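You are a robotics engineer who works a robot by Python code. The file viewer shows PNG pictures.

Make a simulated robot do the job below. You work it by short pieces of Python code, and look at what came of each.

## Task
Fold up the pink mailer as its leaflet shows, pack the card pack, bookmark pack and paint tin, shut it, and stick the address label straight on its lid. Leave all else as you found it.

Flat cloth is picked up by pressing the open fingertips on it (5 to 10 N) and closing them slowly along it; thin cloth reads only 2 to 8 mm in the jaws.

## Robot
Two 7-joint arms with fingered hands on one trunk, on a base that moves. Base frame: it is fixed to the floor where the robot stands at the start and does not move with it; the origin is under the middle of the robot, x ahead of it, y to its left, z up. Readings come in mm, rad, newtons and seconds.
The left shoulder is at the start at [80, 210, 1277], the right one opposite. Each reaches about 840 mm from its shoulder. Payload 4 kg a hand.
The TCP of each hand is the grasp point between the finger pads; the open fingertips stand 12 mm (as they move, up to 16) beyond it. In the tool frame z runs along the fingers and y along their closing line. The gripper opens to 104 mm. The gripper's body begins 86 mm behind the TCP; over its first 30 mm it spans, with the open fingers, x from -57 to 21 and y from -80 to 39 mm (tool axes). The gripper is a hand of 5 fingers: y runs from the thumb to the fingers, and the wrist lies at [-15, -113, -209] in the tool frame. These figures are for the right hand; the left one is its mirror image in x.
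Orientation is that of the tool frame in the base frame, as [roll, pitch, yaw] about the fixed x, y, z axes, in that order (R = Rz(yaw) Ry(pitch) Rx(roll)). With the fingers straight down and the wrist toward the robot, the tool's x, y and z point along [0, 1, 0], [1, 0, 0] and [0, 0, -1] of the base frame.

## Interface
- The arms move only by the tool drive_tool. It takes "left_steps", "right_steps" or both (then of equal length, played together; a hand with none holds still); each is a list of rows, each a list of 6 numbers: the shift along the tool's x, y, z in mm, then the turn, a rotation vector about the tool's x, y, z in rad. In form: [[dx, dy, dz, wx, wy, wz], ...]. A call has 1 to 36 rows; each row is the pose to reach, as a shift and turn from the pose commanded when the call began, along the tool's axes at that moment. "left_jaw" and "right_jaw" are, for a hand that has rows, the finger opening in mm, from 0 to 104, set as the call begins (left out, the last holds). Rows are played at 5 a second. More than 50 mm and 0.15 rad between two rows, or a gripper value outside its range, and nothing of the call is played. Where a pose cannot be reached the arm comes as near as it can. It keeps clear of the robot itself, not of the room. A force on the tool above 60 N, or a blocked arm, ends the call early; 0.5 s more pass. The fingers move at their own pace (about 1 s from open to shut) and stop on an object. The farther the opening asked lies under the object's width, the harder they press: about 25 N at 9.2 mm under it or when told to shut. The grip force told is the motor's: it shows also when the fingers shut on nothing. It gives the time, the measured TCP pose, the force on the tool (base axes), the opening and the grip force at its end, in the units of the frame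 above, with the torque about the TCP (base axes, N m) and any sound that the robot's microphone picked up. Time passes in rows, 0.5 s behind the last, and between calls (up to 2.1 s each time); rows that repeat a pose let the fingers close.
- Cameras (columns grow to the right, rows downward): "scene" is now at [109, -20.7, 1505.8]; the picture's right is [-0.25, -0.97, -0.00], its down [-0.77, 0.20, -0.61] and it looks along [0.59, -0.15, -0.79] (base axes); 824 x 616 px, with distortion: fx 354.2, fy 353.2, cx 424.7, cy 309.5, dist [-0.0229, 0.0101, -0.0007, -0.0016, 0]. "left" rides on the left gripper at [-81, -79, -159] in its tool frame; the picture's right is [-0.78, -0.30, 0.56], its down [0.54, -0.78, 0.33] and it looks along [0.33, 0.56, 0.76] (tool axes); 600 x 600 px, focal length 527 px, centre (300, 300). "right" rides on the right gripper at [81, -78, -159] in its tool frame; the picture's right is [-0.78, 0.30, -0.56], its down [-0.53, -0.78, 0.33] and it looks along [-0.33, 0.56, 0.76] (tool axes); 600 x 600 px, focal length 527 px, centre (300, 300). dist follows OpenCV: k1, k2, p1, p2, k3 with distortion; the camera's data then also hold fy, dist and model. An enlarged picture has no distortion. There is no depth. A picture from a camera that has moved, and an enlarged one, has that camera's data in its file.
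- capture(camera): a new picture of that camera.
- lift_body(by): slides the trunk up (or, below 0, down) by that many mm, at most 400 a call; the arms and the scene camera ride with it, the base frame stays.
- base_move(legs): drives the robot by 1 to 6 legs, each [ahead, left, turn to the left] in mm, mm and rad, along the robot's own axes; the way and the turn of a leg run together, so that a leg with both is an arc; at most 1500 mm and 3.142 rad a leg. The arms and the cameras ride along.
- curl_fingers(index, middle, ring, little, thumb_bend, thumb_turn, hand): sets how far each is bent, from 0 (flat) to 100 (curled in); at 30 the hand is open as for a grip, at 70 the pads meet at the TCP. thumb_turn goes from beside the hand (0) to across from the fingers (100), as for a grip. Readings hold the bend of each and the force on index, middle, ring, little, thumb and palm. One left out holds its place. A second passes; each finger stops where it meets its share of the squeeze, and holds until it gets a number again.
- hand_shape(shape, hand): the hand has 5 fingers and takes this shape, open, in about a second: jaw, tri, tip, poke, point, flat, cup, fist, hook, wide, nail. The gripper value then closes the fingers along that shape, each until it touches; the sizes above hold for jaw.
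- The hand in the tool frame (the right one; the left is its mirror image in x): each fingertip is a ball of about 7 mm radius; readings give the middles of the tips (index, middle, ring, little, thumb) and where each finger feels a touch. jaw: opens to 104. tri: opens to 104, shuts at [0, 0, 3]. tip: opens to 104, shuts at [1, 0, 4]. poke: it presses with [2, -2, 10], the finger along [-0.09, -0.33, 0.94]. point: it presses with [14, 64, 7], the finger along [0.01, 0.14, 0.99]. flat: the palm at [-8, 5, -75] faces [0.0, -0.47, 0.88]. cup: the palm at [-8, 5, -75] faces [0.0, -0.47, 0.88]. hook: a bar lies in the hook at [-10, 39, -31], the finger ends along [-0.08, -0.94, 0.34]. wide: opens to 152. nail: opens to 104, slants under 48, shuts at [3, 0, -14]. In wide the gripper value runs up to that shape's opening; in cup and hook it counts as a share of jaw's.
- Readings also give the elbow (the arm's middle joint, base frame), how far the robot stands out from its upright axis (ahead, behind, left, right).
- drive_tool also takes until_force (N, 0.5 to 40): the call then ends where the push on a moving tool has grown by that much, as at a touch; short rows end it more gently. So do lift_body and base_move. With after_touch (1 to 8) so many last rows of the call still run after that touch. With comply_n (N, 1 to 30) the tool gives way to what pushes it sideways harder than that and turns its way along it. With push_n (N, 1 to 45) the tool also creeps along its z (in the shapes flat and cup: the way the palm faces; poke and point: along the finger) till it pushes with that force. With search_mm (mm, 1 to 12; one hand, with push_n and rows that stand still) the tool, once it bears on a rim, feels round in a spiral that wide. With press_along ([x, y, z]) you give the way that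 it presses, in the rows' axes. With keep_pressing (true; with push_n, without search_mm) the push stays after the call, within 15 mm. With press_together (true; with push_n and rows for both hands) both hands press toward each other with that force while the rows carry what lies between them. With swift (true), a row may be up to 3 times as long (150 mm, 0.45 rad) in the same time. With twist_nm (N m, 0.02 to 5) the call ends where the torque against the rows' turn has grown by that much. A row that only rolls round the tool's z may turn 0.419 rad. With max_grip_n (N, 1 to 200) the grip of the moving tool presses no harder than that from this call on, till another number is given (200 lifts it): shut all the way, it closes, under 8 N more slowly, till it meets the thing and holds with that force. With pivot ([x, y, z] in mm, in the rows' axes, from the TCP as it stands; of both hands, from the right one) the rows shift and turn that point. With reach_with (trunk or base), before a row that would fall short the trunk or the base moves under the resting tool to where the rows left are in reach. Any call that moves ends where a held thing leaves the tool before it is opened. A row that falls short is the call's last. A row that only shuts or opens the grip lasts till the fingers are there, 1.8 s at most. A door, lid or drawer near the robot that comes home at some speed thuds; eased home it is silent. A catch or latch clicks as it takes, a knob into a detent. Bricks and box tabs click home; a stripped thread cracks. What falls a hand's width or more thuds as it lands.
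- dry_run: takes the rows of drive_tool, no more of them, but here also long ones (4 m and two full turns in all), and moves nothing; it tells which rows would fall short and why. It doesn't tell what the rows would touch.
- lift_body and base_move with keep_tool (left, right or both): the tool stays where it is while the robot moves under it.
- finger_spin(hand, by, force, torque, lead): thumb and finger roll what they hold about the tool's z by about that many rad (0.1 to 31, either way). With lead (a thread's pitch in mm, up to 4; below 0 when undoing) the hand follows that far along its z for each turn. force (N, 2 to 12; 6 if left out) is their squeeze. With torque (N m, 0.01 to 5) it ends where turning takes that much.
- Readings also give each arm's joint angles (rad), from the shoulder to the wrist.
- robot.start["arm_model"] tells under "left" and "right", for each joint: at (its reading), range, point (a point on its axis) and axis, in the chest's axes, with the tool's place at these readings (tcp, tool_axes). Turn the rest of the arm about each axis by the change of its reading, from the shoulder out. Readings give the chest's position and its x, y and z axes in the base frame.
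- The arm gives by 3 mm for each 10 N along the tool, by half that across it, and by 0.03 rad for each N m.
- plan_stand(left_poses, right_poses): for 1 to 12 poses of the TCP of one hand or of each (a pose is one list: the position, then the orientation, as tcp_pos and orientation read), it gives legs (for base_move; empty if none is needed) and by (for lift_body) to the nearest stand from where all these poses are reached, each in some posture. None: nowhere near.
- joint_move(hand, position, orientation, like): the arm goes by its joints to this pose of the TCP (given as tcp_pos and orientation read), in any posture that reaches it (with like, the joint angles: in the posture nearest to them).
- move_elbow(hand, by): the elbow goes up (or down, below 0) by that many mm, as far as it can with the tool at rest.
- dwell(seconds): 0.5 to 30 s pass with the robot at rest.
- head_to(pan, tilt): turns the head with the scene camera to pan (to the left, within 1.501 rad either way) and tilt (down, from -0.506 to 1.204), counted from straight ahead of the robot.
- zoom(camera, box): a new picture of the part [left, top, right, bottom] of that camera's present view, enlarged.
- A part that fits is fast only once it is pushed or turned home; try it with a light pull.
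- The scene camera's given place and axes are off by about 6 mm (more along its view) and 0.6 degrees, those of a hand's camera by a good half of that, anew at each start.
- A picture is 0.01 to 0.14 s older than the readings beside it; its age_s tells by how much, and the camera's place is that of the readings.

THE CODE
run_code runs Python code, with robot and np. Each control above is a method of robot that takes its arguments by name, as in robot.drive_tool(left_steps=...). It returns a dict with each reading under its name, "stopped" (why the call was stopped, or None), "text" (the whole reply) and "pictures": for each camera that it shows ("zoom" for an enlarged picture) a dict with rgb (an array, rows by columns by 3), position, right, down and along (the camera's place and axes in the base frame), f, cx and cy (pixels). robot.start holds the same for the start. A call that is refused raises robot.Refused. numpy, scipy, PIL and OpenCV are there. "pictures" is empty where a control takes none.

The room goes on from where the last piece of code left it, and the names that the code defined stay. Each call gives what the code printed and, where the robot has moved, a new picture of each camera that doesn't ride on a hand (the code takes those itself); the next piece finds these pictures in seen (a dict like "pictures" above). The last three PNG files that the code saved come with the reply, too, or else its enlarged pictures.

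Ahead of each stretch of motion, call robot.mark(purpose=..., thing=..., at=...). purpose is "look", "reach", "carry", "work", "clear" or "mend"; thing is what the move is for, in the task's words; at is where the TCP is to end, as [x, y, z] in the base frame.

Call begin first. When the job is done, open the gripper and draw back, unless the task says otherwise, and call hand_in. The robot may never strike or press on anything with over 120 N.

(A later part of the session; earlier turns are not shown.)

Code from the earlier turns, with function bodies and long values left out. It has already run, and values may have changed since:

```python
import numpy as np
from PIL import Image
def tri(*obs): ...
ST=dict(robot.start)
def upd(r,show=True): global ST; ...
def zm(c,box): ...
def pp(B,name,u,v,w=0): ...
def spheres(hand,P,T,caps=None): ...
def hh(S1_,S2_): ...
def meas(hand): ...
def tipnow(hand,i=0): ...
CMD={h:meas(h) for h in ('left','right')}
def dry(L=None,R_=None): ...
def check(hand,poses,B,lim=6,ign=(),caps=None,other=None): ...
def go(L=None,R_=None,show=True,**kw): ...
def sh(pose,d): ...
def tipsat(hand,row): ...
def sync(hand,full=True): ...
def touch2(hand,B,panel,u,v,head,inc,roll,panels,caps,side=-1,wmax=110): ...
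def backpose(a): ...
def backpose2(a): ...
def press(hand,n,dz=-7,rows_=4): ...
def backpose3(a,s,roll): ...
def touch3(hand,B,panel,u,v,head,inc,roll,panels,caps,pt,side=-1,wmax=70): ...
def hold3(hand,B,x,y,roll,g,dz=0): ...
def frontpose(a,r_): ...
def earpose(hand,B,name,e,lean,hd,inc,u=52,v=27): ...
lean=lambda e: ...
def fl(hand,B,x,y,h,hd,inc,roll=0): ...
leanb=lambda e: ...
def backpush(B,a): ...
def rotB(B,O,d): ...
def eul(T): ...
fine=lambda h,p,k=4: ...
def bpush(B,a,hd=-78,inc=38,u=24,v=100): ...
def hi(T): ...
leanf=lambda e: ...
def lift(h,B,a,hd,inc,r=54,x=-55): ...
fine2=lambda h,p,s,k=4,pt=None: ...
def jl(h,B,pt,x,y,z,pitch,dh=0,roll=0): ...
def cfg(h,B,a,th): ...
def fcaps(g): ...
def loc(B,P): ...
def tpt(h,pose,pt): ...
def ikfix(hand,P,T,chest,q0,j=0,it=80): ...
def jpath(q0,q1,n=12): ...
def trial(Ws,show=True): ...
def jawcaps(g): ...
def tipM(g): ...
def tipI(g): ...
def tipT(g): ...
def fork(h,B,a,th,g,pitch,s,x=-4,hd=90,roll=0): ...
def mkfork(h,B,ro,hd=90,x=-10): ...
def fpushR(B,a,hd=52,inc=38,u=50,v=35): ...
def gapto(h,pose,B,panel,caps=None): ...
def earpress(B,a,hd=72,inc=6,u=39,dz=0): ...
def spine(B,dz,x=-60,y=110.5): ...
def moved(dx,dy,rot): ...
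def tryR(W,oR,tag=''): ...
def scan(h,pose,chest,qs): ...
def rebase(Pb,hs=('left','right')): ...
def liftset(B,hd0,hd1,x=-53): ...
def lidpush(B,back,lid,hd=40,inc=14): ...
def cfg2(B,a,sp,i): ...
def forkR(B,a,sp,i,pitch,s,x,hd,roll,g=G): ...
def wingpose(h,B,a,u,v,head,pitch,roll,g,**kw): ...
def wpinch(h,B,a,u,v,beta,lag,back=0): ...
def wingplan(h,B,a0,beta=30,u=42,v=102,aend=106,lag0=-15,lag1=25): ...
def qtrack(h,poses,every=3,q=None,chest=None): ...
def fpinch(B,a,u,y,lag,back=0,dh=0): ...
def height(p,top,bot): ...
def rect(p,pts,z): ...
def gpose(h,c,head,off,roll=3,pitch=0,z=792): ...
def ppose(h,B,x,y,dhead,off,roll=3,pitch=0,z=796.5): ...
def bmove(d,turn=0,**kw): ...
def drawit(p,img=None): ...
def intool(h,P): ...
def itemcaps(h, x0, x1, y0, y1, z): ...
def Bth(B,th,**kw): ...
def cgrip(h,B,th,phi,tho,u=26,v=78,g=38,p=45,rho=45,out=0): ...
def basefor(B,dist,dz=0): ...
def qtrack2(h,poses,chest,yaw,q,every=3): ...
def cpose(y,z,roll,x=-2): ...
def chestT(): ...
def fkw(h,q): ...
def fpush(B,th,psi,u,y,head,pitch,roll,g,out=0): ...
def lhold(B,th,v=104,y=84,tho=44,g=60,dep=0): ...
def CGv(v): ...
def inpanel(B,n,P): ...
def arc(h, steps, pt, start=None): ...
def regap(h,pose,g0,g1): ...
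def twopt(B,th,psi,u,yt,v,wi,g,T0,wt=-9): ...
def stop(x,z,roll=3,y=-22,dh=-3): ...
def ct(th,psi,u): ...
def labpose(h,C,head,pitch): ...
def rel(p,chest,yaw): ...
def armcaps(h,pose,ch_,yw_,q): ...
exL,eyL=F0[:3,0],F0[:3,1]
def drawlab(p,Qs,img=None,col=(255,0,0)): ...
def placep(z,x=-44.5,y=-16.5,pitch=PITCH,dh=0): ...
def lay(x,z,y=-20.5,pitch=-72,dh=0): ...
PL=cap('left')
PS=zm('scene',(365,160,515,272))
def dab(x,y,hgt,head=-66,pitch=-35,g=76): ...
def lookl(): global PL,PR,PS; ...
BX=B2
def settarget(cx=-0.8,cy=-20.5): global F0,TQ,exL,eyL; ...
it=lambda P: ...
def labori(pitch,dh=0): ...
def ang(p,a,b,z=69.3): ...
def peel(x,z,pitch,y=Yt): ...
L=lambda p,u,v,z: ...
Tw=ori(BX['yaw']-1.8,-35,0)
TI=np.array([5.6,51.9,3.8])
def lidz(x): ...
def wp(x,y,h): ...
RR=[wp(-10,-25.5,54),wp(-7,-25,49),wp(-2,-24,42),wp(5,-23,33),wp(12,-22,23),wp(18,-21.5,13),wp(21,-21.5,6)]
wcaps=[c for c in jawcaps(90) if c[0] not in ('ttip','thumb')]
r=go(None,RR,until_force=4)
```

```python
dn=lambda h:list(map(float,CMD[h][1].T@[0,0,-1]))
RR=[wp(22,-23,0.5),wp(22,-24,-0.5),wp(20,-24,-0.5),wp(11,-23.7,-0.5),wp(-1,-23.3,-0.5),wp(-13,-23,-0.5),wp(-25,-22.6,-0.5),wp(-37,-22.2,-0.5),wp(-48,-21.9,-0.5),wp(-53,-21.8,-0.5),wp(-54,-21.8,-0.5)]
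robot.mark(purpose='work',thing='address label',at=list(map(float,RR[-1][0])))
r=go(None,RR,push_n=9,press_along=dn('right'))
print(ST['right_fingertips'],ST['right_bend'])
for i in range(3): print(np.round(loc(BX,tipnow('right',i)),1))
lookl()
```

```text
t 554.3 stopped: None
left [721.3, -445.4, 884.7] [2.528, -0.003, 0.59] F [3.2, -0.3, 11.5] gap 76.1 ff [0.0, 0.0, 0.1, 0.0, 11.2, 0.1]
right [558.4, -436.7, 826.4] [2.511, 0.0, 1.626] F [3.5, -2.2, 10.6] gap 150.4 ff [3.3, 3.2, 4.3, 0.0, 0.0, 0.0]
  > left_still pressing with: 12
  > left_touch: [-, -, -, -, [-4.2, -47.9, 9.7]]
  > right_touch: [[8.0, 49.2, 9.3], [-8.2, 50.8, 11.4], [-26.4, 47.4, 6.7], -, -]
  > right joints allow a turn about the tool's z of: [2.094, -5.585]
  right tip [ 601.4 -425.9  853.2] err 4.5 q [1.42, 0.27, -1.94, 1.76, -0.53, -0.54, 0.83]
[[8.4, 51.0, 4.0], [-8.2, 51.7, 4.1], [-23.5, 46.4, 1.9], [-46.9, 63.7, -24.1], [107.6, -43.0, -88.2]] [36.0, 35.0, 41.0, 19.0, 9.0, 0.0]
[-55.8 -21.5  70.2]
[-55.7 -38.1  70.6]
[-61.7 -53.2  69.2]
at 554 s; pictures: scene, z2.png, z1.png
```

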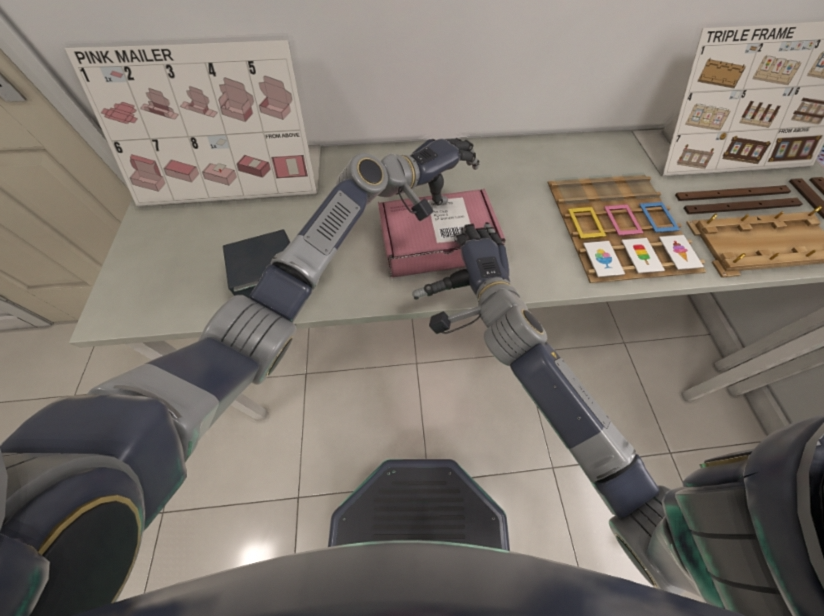

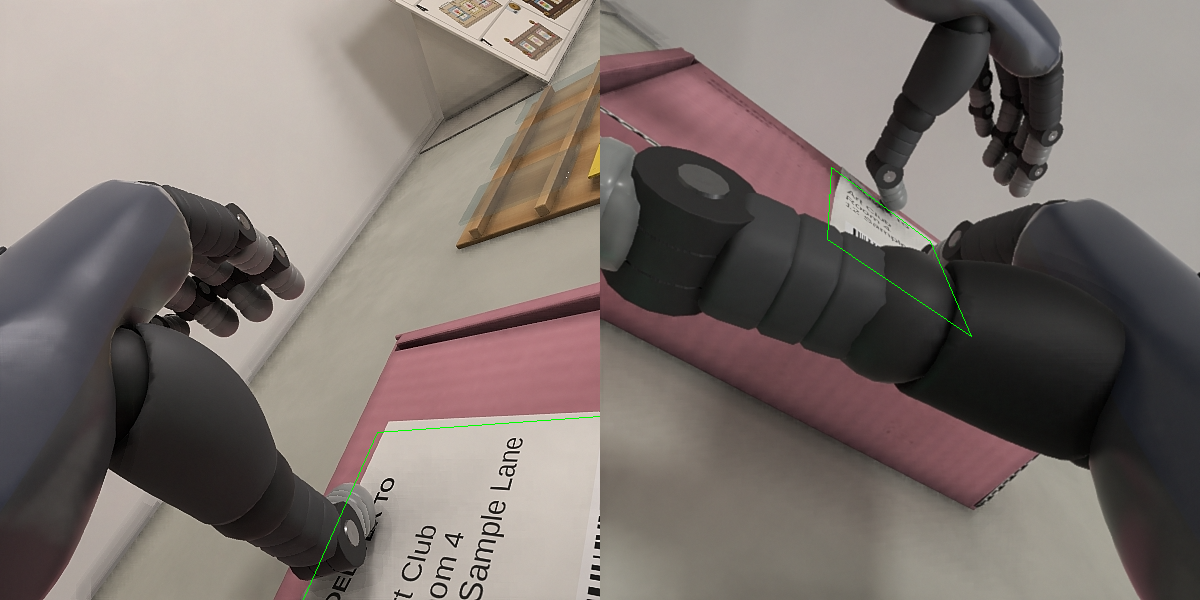

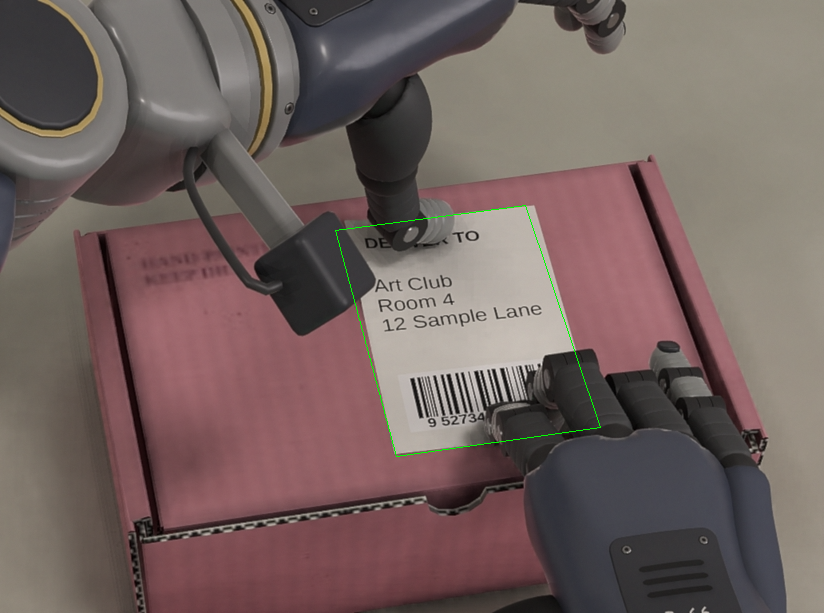

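```python
CMD['right']=meas('right'); sync('right')
RR=[wp(-53,-21,7),wp(-42,-14,15),wp(-22,-3,18),wp(0,6,16),wp(16,10.5,11),wp(22,11.5,6)]
check('right',RR,BX,lim=10,caps=wcaps,other=meas('left')+(jawcaps(76),)); dry(None,RR)
robot.mark(purpose='reach',thing='address label',at=list(map(float,RR[-1][0])))
r=go(None,RR)
for i in range(3): print(np.round(loc(BX,tipnow('right',i)),1))
lookl()
```

```text
sync right [-1.6  2.4 -6.6] 0.019
right 6 rows; near: {('tip', 'lid'): (6.0, 5)} ('other hand', (-1, 'fing', 'thumb', 5))
every row is in reach
right fingertips at the last pose, as now bent (base frame): [[676.0, -384.0, 864.0], [677.0, -400.0, 864.0], [671.0, -416.0, 863.0], [673.0, -439.0, 894.0], [540.0, -291.0, 885.0]]
t 555.9 stopped: None
left [721.6, -445.1, 884.6] [2.528, -0.002, 0.591] F [4.7, -0.7, 10.6] gap 76.1 ff [0.0, 0.0, 0.0, 0.0, 11.9, 0.0]
right [631.7, -393.8, 839.3] [2.526, -0.001, 1.624] F [-1.9, 0.6, 1.4] gap 151.4 ff [0.1, 0.0, 0.1, 0.0, 0.0, 0.0]
  > left_still pressing with: 12
  > left_touch: [-, -, -, -, [-4.8, -47.1, 9.0]]
  > right_touch: [-, [-8.1, 65.9, -7.6], -, -, -]
  > right joints allow a turn about the tool's z of: [0.698, -4.712]
  right tip [ 676.2 -384.6  865.3] err 1.6 q [0.54, 0.44, -1.23, 1.53, -0.5, -0.68, 0.97]
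[22.3 13.2 82.3]
[20.5 -4.6 82.4]
[ 13.9 -20.7  82.9]
at 556 s; pictures: scene, z2.png, z1.png
```

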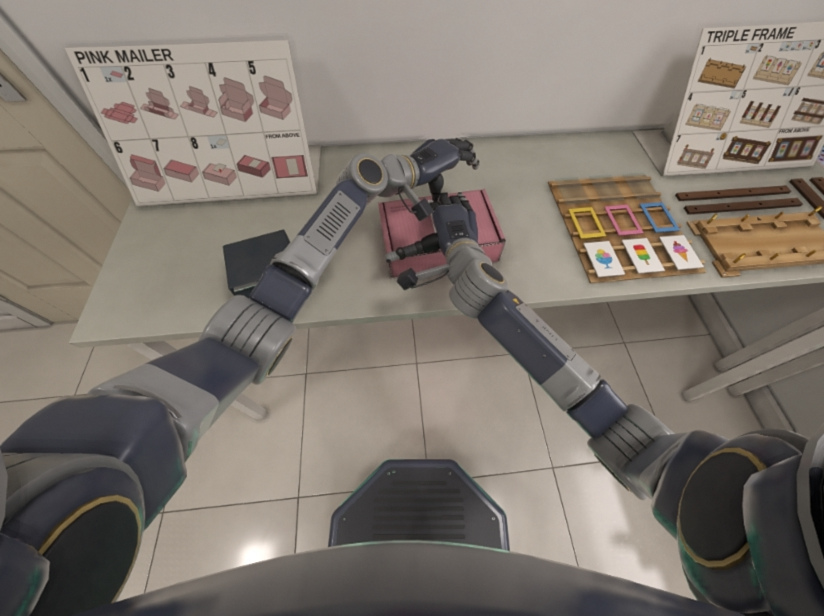

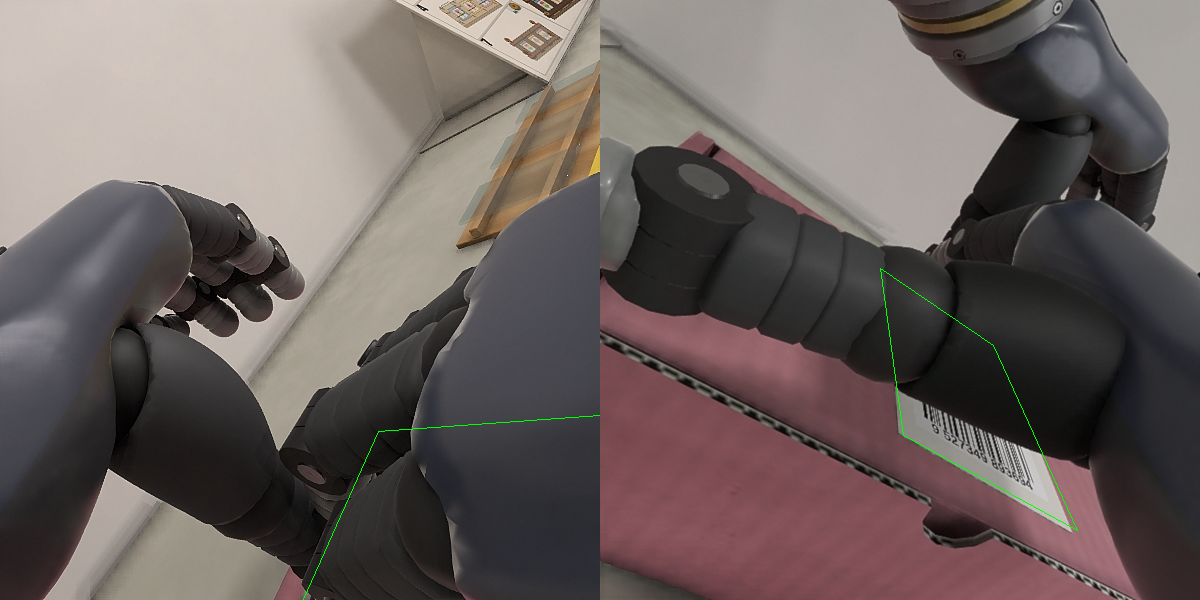

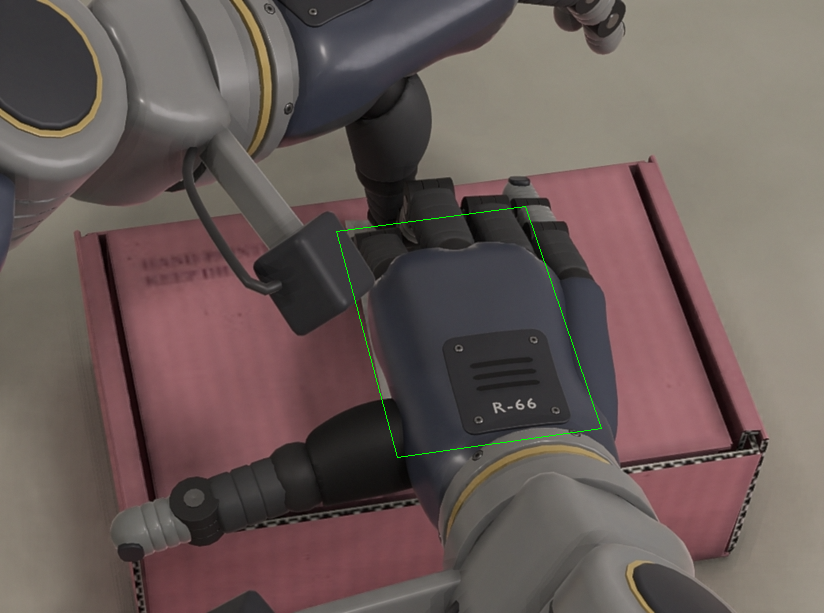

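```python
RR=[wp(18.5,11,1),wp(18,10.5,-1),wp(17,10.5,-1),wp(9,10.8,-1),wp(-2,11.2,-1),wp(-14,11.6,-1),wp(-26,12,-1),wp(-38,12.4,-1),wp(-48,12.7,-1),wp(-52.5,12.8,-1),wp(-53,12.8,-1)]
robot.mark(purpose='work',thing='address label',at=list(map(float,RR[-1][0])))
r=go(None,RR,push_n=9,press_along=dn('right'))
print(ST['right_fingertips'],ST['right_bend'])
for i in range(3): print(np.round(loc(BX,tipnow('right',i)),1))
lookl()
```

```text
t 558.6 stopped: None
left [721.2, -444.9, 884.6] [2.529, -0.002, 0.593] F [3.0, -0.5, 12.4] gap 76.1 ff [0.1, 0.0, 0.1, 0.0, 11.4, 0.1]
right [558.0, -398.3, 824.9] [2.515, 0.003, 1.63] F [1.2, 1.4, 6.1] gap 153.8 ff [0.1, 3.8, 2.6, 0.0, 0.1, 0.0]
  > left_still pressing with: 12
  > left_touch: [-, -, -, -, [-4.6, -48.0, 8.7]]
  > right_touch: [-, [-12.1, 52.9, 10.5], [-29.6, 46.5, 4.5], -, -]
  > right joints allow a turn about the tool's z of: [0.524, -0.175]
  right tip [ 605.5 -388.6  854.7] err 4.9 q [0.95, -0.15, -1.25, 1.73, -0.4, -0.42, 0.27]
[[6.8, 56.4, 4.0], [-12.0, 53.9, 4.1], [-28.3, 47.3, 0.4], [-46.9, 63.7, -24.1], [107.6, -43.0, -88.2]] [32.0, 34.0, 40.0, 19.0, 9.0, 1.0]
[-48.5  15.3  71.7]
[-50.9  -3.4  70.2]
[-58.9 -19.5  69.4]
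at 559 s; pictures: scene, z2.png, z1.png
```

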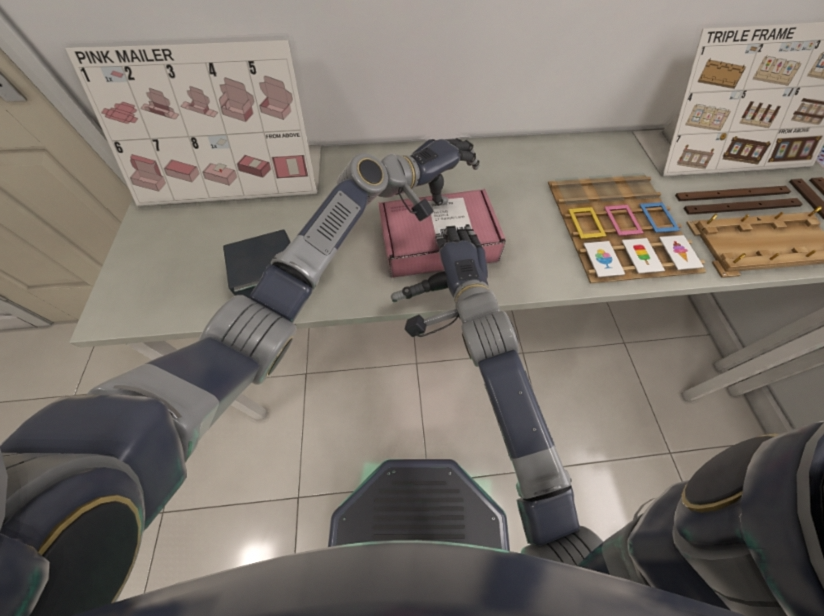

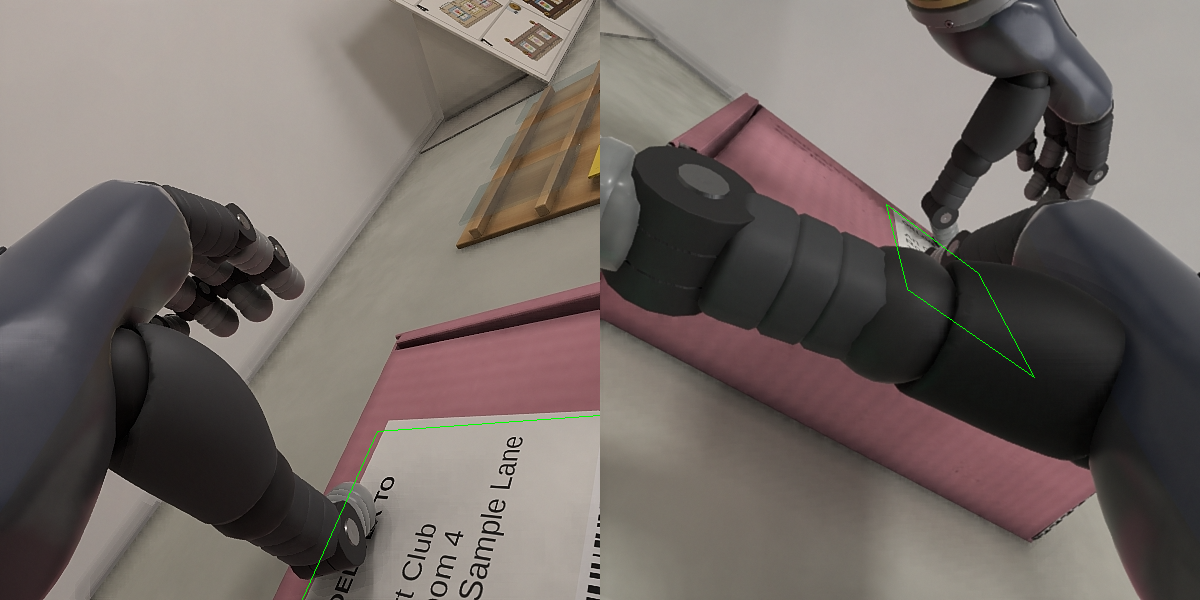

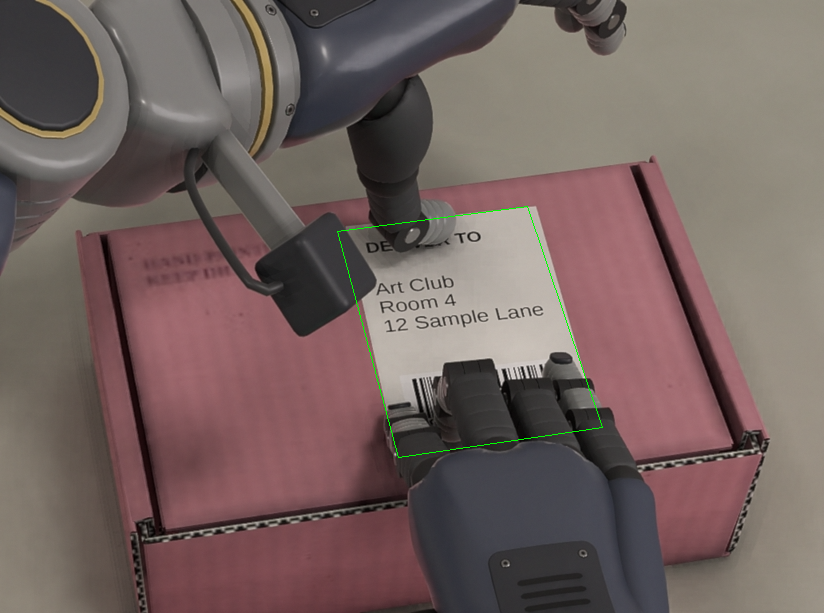

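```python
robot.mark(purpose='work',thing='address label',at=list(map(float,meas('right')[0])))
r=upd(robot.curl_fingers(index=37,hand='right'))
for i in range(3): print(np.round(loc(BX,tipnow('right',i)),1))
CMD['right']=meas('right'); sync('right'); c=CMD['right']
r=go(None,[c]*2,push_n=12,press_along=dn('right'),keep_pressing=True)
for i in range(3): print(np.round(loc(BX,tipnow('right',i)),1))
lookl()
```

```text
t 559.9 stopped: None
left [721.2, -443.0, 886.0] [2.529, -0.002, 0.593] F [4.1, -1.4, 10.5] gap 76.1 ff [0.0, 0.0, 0.0, 0.0, 11.1, 0.0]
right [556.7, -396.4, 823.2] [2.513, 0.001, 1.632] F [-0.6, 2.3, 6.1] gap 153.3 ff [1.4, 4.1, 0.0, 0.0, 0.0, 0.1]
  > left_mean force: [2.65, -0.93, 11.62]
  > left_still pressing with: 12
  > left_touch: [-, -, -, -, [-4.6, -46.4, 8.8]]
  > right_mean force: [-0.03, 0.33, 8.17]
  > right_touch: [[6.4, 52.0, 8.0], [-14.2, 54.3, 10.1], -, -, -]
[-50.3  16.7  69.8]
[-52.9  -2.3  69.8]
[-59.3 -15.5  71.5]
sync right [ 0.  -2.4 -3.8] 0.019
t 560.8 stopped: None
left [721.2, -443.0, 886.0] [2.529, -0.002, 0.593] F [0.6, -0.3, 14.0] gap 76.1 ff [0.0, 0.0, 0.1, 0.0, 13.4, 0.1]
right [558.4, -399.0, 825.9] [2.499, 0.003, 1.627] F [2.6, -0.2, 12.9] gap 150.8 ff [4.8, 5.5, 3.3, 0.1, 0.1, 0.0]
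  > left_mean force: [3.1, -0.76, 11.31]
  > left_still pressing with: 12
  > left_touch: [-, -, -, -, [-5.4, -46.6, 8.8]]
  > right_mean force: [-0.32, 0.15, 10.11]
  > right_still pressing with: 12
  > right_touch: [[6.3, 48.4, 7.7], [-4.4, 51.9, 11.4], [-29.8, 44.9, 6.9], -, -]
  > right joints allow a turn about the tool's z of: [0.524, -0.175]
  right tip [ 600.3 -389.9  852.9] err 6.7 q [0.95, -0.16, -1.23, 1.72, -0.4, -0.39, 0.26]
[-53.8  14.4  69.9]
[-51.1   0.9  70.2]
[-59.3 -21.2  70. ]
at 561 s; pictures: scene, z2.png, z1.png
```

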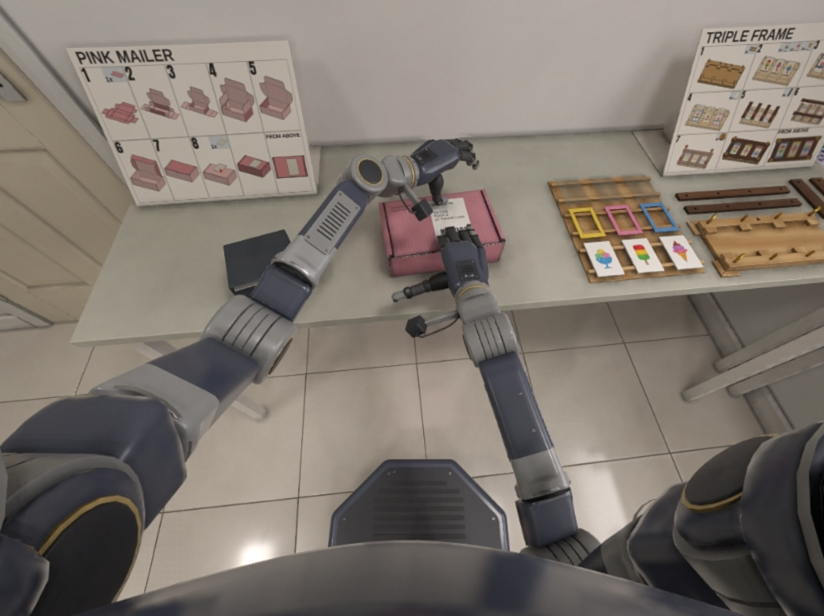

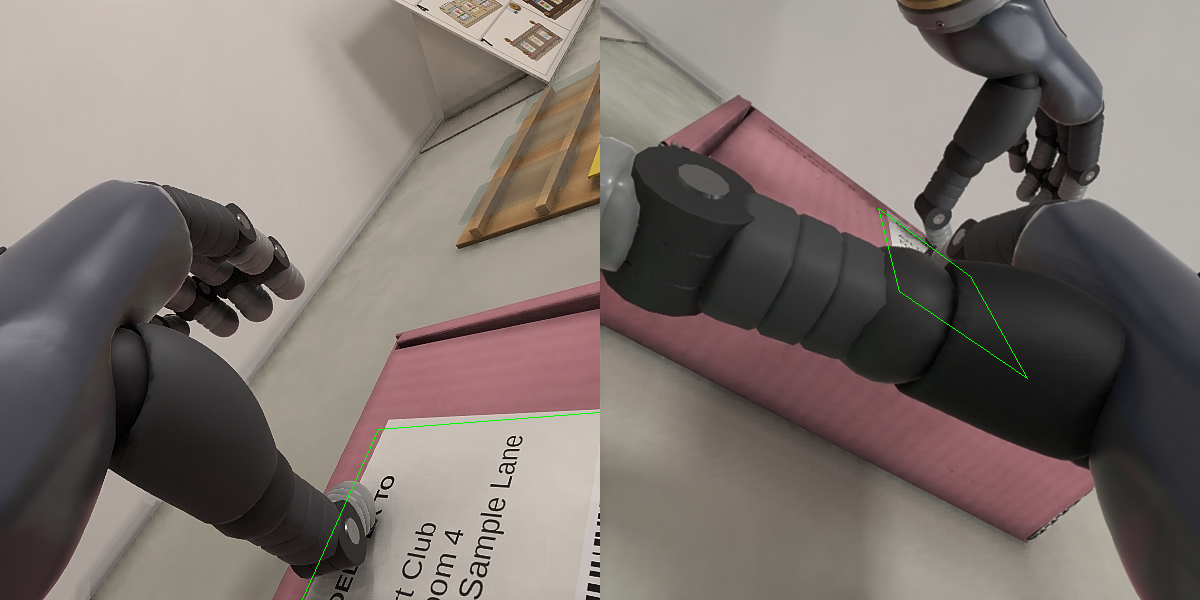

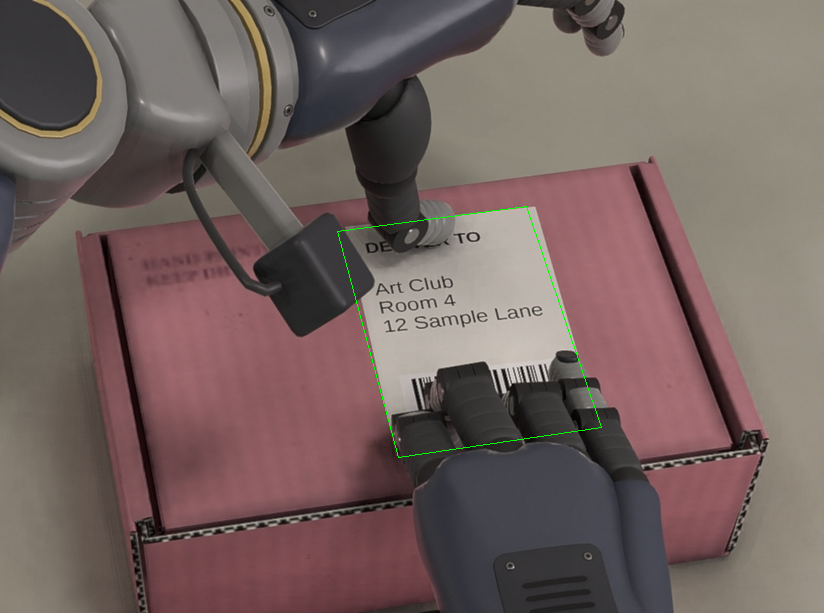

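```python
zt=loc(BX,tipnow('left',4)); print('thumb',np.round(zt,1))
for z in (68,69): print(z,'FR',L(PL,387,419,z),'far',L(PL,299,599,z),'right',L(PL,599,410,z))
CMD['left']=meas('left'); sync('left'); c=CMD['left']
tt=np.array(ST['left_fingertips'][4]); t0=loc(BX,c[0]+c[1]@tt); print('cmd thumb',np.round(t0,1),tt)
rcaps=wcaps+[('thumb',(12,-27,-85),(107,-43,-88),13)]
pts=[(41,-25),(33,-36),(26,-48),(25,-56),(36,-57.5),(47,-58),(50,-57),(50.5,-46),(51,-33),(51.5,-20),(52,-7),(52.5,5),(52.5,10),(44,10.5),(31,11),(18,11.5),(4,12),(-10,12.5),(-21,13),(-23,13)]
Lw=[sh(c,exL*(x-zt[0])+eyL*(y-zt[1])+[0,0,2.0+(x-zt[0])*2.5/145]) for x,y in pts]
check('left',Lw,BX,lim=3,caps=jawcaps(76),other=meas('right')+(rcaps,)); dry(Lw,None)
for i in (3,6,15,17,19): print(pts[i],hh(spheres('left',*Lw[i],jawcaps(76)),spheres('right',*meas('right'),rcaps)))
```

```text
thumb [ 43.6 -17.1  76.8]
68 FR [ 55.3 -64.1  68. ] far [59.   7.6 68. ] right [-24.1 -58.8  68. ]
69 FR [ 54.1 -63.1  69. ] far [57.8  8.  69. ] right [-24.6 -57.8  69. ]
sync left [ -0.8  -0.2 -10. ] 0.003
cmd thumb [ 42.7 -17.2  66.9] [ -0.8 -45.1   0.3]
left 20 rows; near: {('ttip', 'lid'): (-7.8, 19)} ('other hand', (8, 'thumb', 'tip', 19))
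every row is in reach
left fingertips at the last pose, as now bent (base frame): [[669.0, -456.0, 900.0], [683.0, -446.0, 900.0], [695.0, -436.0, 904.0], [703.0, -420.0, 915.0], [630.0, -389.0, 851.0]]
(25, -56) (31, 'cam', 'palm')
(50, -57) (40, 'cam', 'palm')
(18, 11.5) (44, 'thumb', 'fing')
(-10, 12.5) (20, 'thumb', 'tip')
(-23, 13) (8, 'thumb', 'tip')
at 561 s; pictures: scene
```

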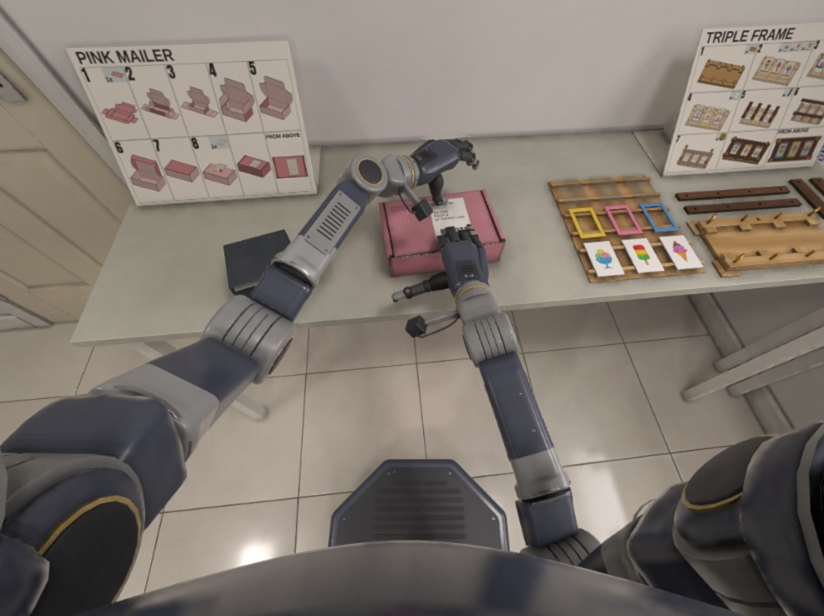

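```python
pts=[(41,-23),(33,-35),(26,-48),(25,-56),(36,-57),(47,-57.5),(51,-57),(51,-46),(51.5,-33),(52,-20),(52.5,-7),(53,6),(53,12),(44,12),(31,12.3),(18,12.6),(4,13),(-10,13.4),(-20,13.7),(-21,13.7)]
Lw=[sh(c,exL*(x-zt[0])+eyL*(y-zt[1])+[0,0,4.0+(x-zt[0])*2.5/145]) for x,y in pts]
robot.mark(purpose='work',thing='address label',at=list(map(float,Lw[-1][0]+[0,0,6])))
r=go(Lw,None,push_n=6,press_along=dn('left'))
print(np.round(loc(BX,tipnow('left',4)),1))
lookl()
```

```text
t 565.4 stopped: None
left [652.6, -417.5, 885.1] [2.531, -0.004, 0.59] F [1.6, 0.7, 3.9] gap 74.4 ff [0.0, 0.0, 0.0, 0.0, 3.6, 0.1]
right [557.4, -399.6, 825.5] [2.496, 0.0, 1.625] F [-2.5, -0.7, 13.6] gap 150.7 ff [7.0, 2.8, 4.6, 0.1, 0.0, 0.0]
  > left_touch: [-, -, -, -, [-5.2, -49.4, 9.0]]
  > right_still pressing with: 12
  > right_touch: [[7.3, 48.5, 7.9], [-10.2, 50.1, 9.6], [-31.3, 45.8, 6.1], -, -]
  > left joints allow a turn about the tool's z of: [1.92, -3.491]
  left tip [ 669.5 -454.5  907.9] err 6.3 q [0.12, 0.63, -0.59, 1.22, 1.06, -0.65, -0.75]
[-23.1  14.5  74.6]
at 565 s; pictures: scene, z2.png, z1.png
```

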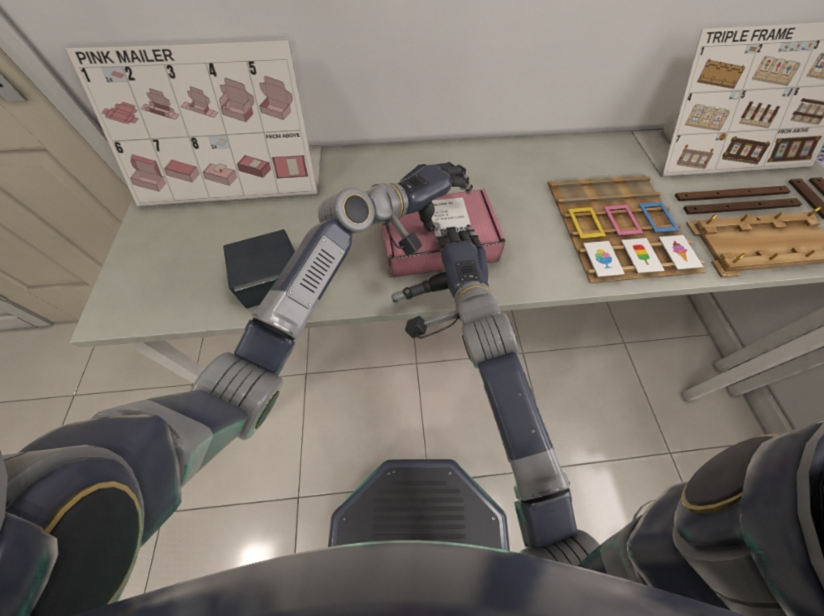

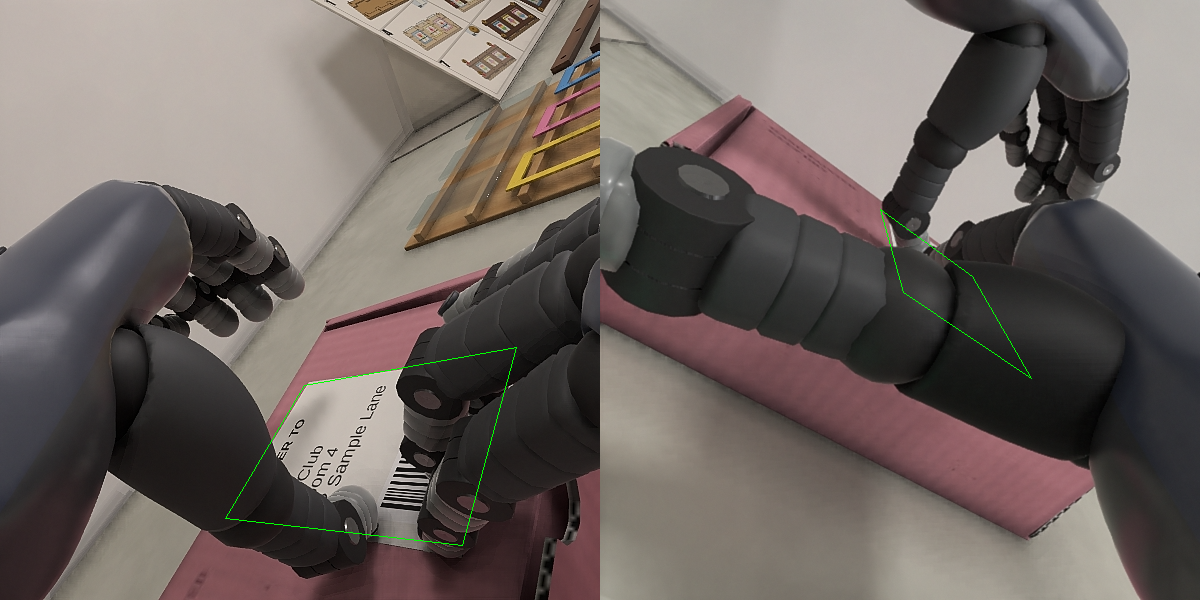

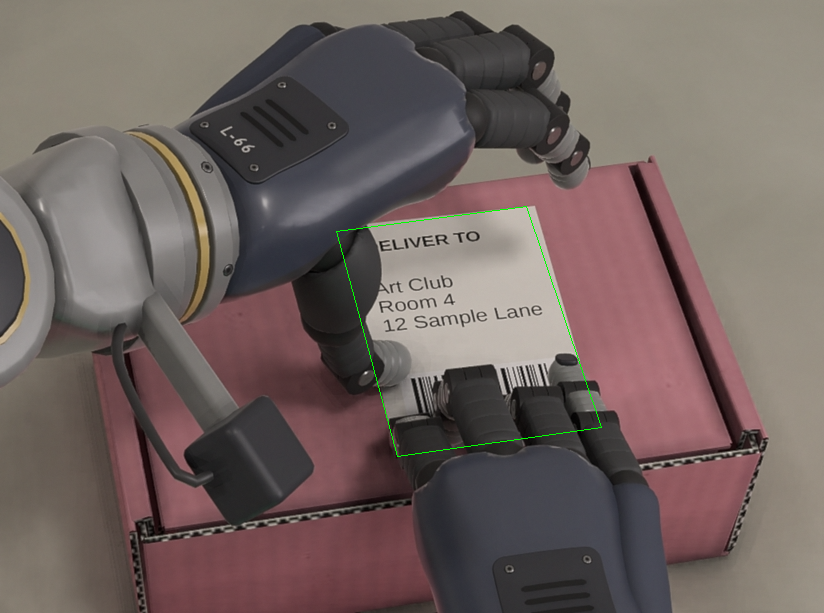

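```python
for h in ('left','right'): CMD[h]=meas(h); sync(h)
cl,cr=meas('left')[0],meas('right')[0]
Tl=CMD['left'][1]; Tr=CMD['right'][1]
Lw=[(cl+d,Tl) for d in (np.array([0,0,5.]),eyL*5+[0,0,17],eyL*22-exL*3+[0,0,30],eyL*48-exL*10+[0,0,40],eyL*70-exL*16+[0,0,46])]
RR=[(cr+d,Tr) for d in (np.array([0,0,5.]),-eyL*3+[0,0,18],-eyL*16-exL*5+[0,0,38],-eyL*38-exL*12+[0,0,56],-eyL*58-exL*17+[0,0,68])]
check('left',Lw,BX,lim=3,caps=jawcaps(76),other=[p+(rcaps,) for p in RR]); dry(Lw,RR)
robot.mark(purpose='clear',thing='address label',at=list(map(float,Lw[-1][0])))
r=go(Lw,RR)
lookl()
```

```text
sync left [ 0.9 -0.7 -5. ] 0.005
sync right [-0.5  0.5 -9.7] 0.035
Traceback (most recent call last):
  File "code334", line 6, in <module>
    check('left',Lw,BX,lim=3,caps=jawcaps(76),other=[p+(rcaps,) for p in RR]); dry(Lw,RR)
    ~~~~~^^^^^^^^^^^^^^^^^^^^^^^^^^^^^^^^^^^^^^^^^^^^^^^^^^^^^^^^^^^^^^^^^^^^
  File "code18", line 114, in check
    for k,v in clear(S,B[i] if isinstance(B,list) else B,lim,ign).items():
               ~~~~~^^^^^^^^^^^^^^^^^^^^^^^^^^^^^^^^^^^^^^^^^^^^^
  File "code18", line 70, in clear
    for n,(M,k,sg) in frames(B).items():
                      ~~~~~~^^^
TypeError: 'numpy.ndarray' object is not callable
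at 565 s; pictures: scene
```

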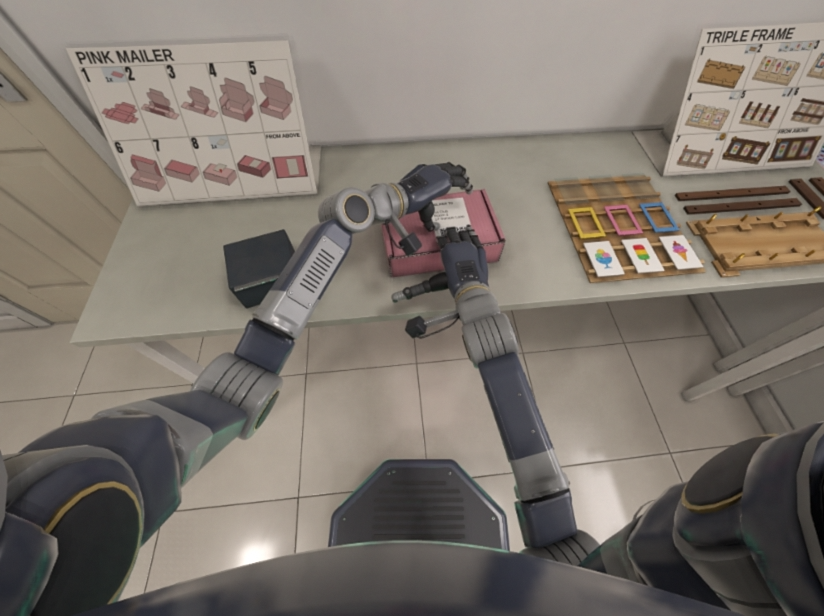

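```python
def Tr(x=0,y=0,z=0): M=np.eye(4); M[:3,3]=x,y,z; return M
check('left',Lw,BX,lim=3,caps=jawcaps(76),other=[p+(rcaps,) for p in RR]); dry(Lw,RR)
robot.mark(purpose='clear',thing='address label',at=list(map(float,Lw[-1][0])))
r=go(Lw,RR)
lookl()
```

```text
left 5 rows; near: {} ('other hand', (12, 'thumb', 'fing', 0))
every row is in reach
left fingertips at the last pose, as now bent (base frame): [[648.0, -386.0, 954.0], [662.0, -376.0, 954.0], [674.0, -366.0, 958.0], [682.0, -350.0, 969.0], [609.0, -319.0, 904.0]]
right fingertips at the last pose, as now bent (base frame): [[589.0, -449.0, 920.0], [592.0, -466.0, 920.0], [587.0, -487.0, 919.0], [587.0, -504.0, 950.0], [454.0, -356.0, 941.0]]
t 567.5 stopped: None
left [632.1, -350.8, 931.5] [2.532, 0.001, 0.59] F [-0.5, -0.6, -0.3] gap 76.3 ff [0.0, 0.0, 0.0, 0.1, 0.0, 0.1]
right [545.0, -459.2, 892.8] [2.532, -0.001, 1.626] F [0.1, 0.4, 0.0] gap 150.8 ff [0.0, 0.1, 0.0, 0.1, 0.0, 0.0]
  > left joints allow a turn about the tool's z of: [2.618, -3.84]
  > right joints allow a turn about the tool's z of: [0.349, -5.061]
  left tip [ 649.2 -387.7  954.3] err 2.3 q [0.3, 0.56, -0.55, 1.48, 1.02, -0.89, -0.69]
  right tip [ 587.9 -451.1  917.8] err 0.9 q [0.9, -0.08, -1.04, 1.98, -0.0, -0.69, -0.07]
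at 568 s; pictures: scene, z2.png, z1.png
```

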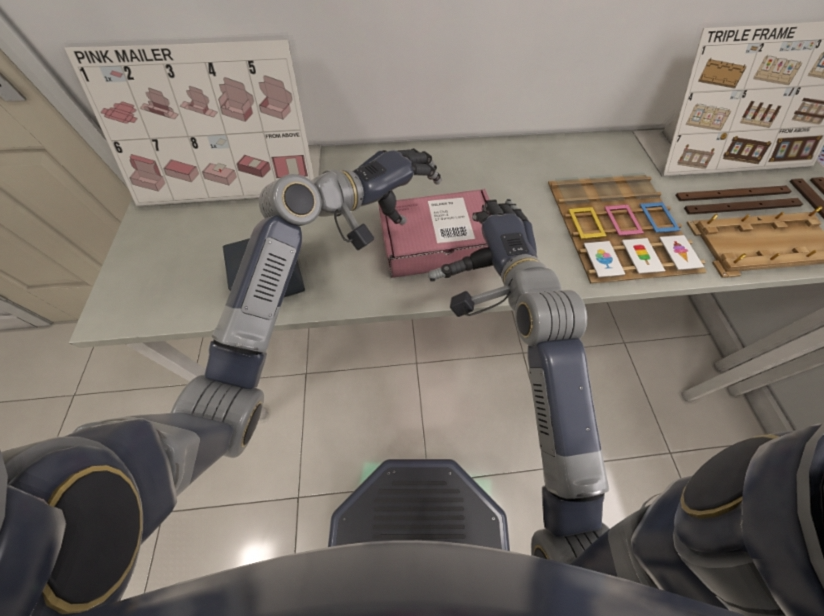

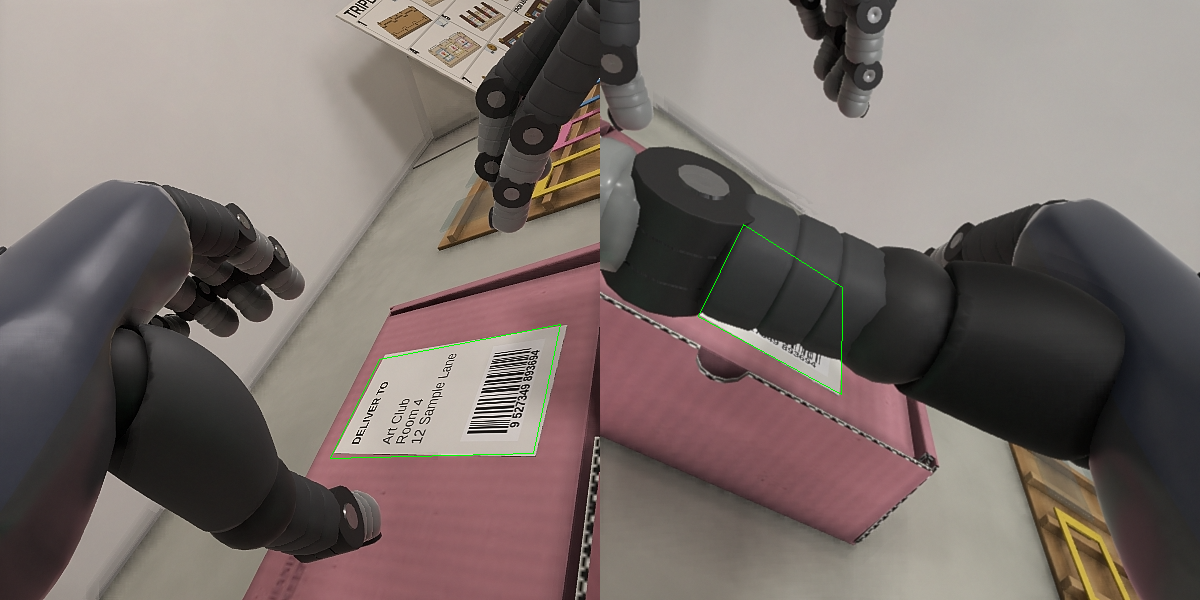

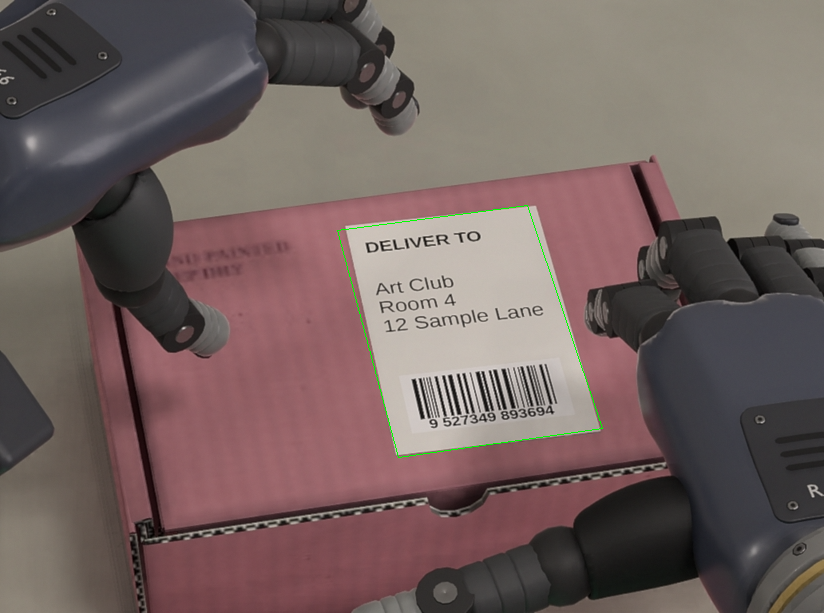

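```python
PL2=zm('left',(310,265,600,505)); Image.fromarray(PL2['rgb']).save('z1.png')
PS2=zm('scene',(412,190,484,250)); Image.fromarray(PS2['rgb']).save('z2.png')
LF=zm('scene',(190,120,320,200)); Image.fromarray(LF['rgb']).save('z3.png')
C4=[L(PS,345,226,68.9),L(PS,536,206,68.9),L(PS,603,430,67),L(PS,397,456,67)]; print(C4)
print([round(float((np.degrees(np.arctan2(*(C4[(i+1)%4]-C4[i])[1::-1]))+45)%90-45),2) for i in range(4)])
for n,a,b in (('FL',(345,226),(334,455)),('FR',(536,206),(384,355)),('NR',(603,430),(567,324)),('NL',(397,456),(535,457))):
    x=tri((PS,*a),(PL,*b)); print(n,np.round(loc(BX,x[0]),1),x[1])
```

```text
[array([58.3, 13.8, 68.9]), array([ 55.5, -62.1,  68.9]), array([-59.3, -58.6,  67. ]), array([-57.5,  17.7,  67. ])]
[-2.11, -1.75, -1.35, -1.93]
FL [60.4 13.  65.7] [1.0, 1.0]
FR [ 54.5 -62.   69. ] [0.6, 0.6]
NR [-60.6 -58.2  67. ] [1.1, 1.1]
NL [-57.5  17.7  65.5] [1.0, 1.0]
at 568 s; pictures: z1.png, z2.png, z3.png
```

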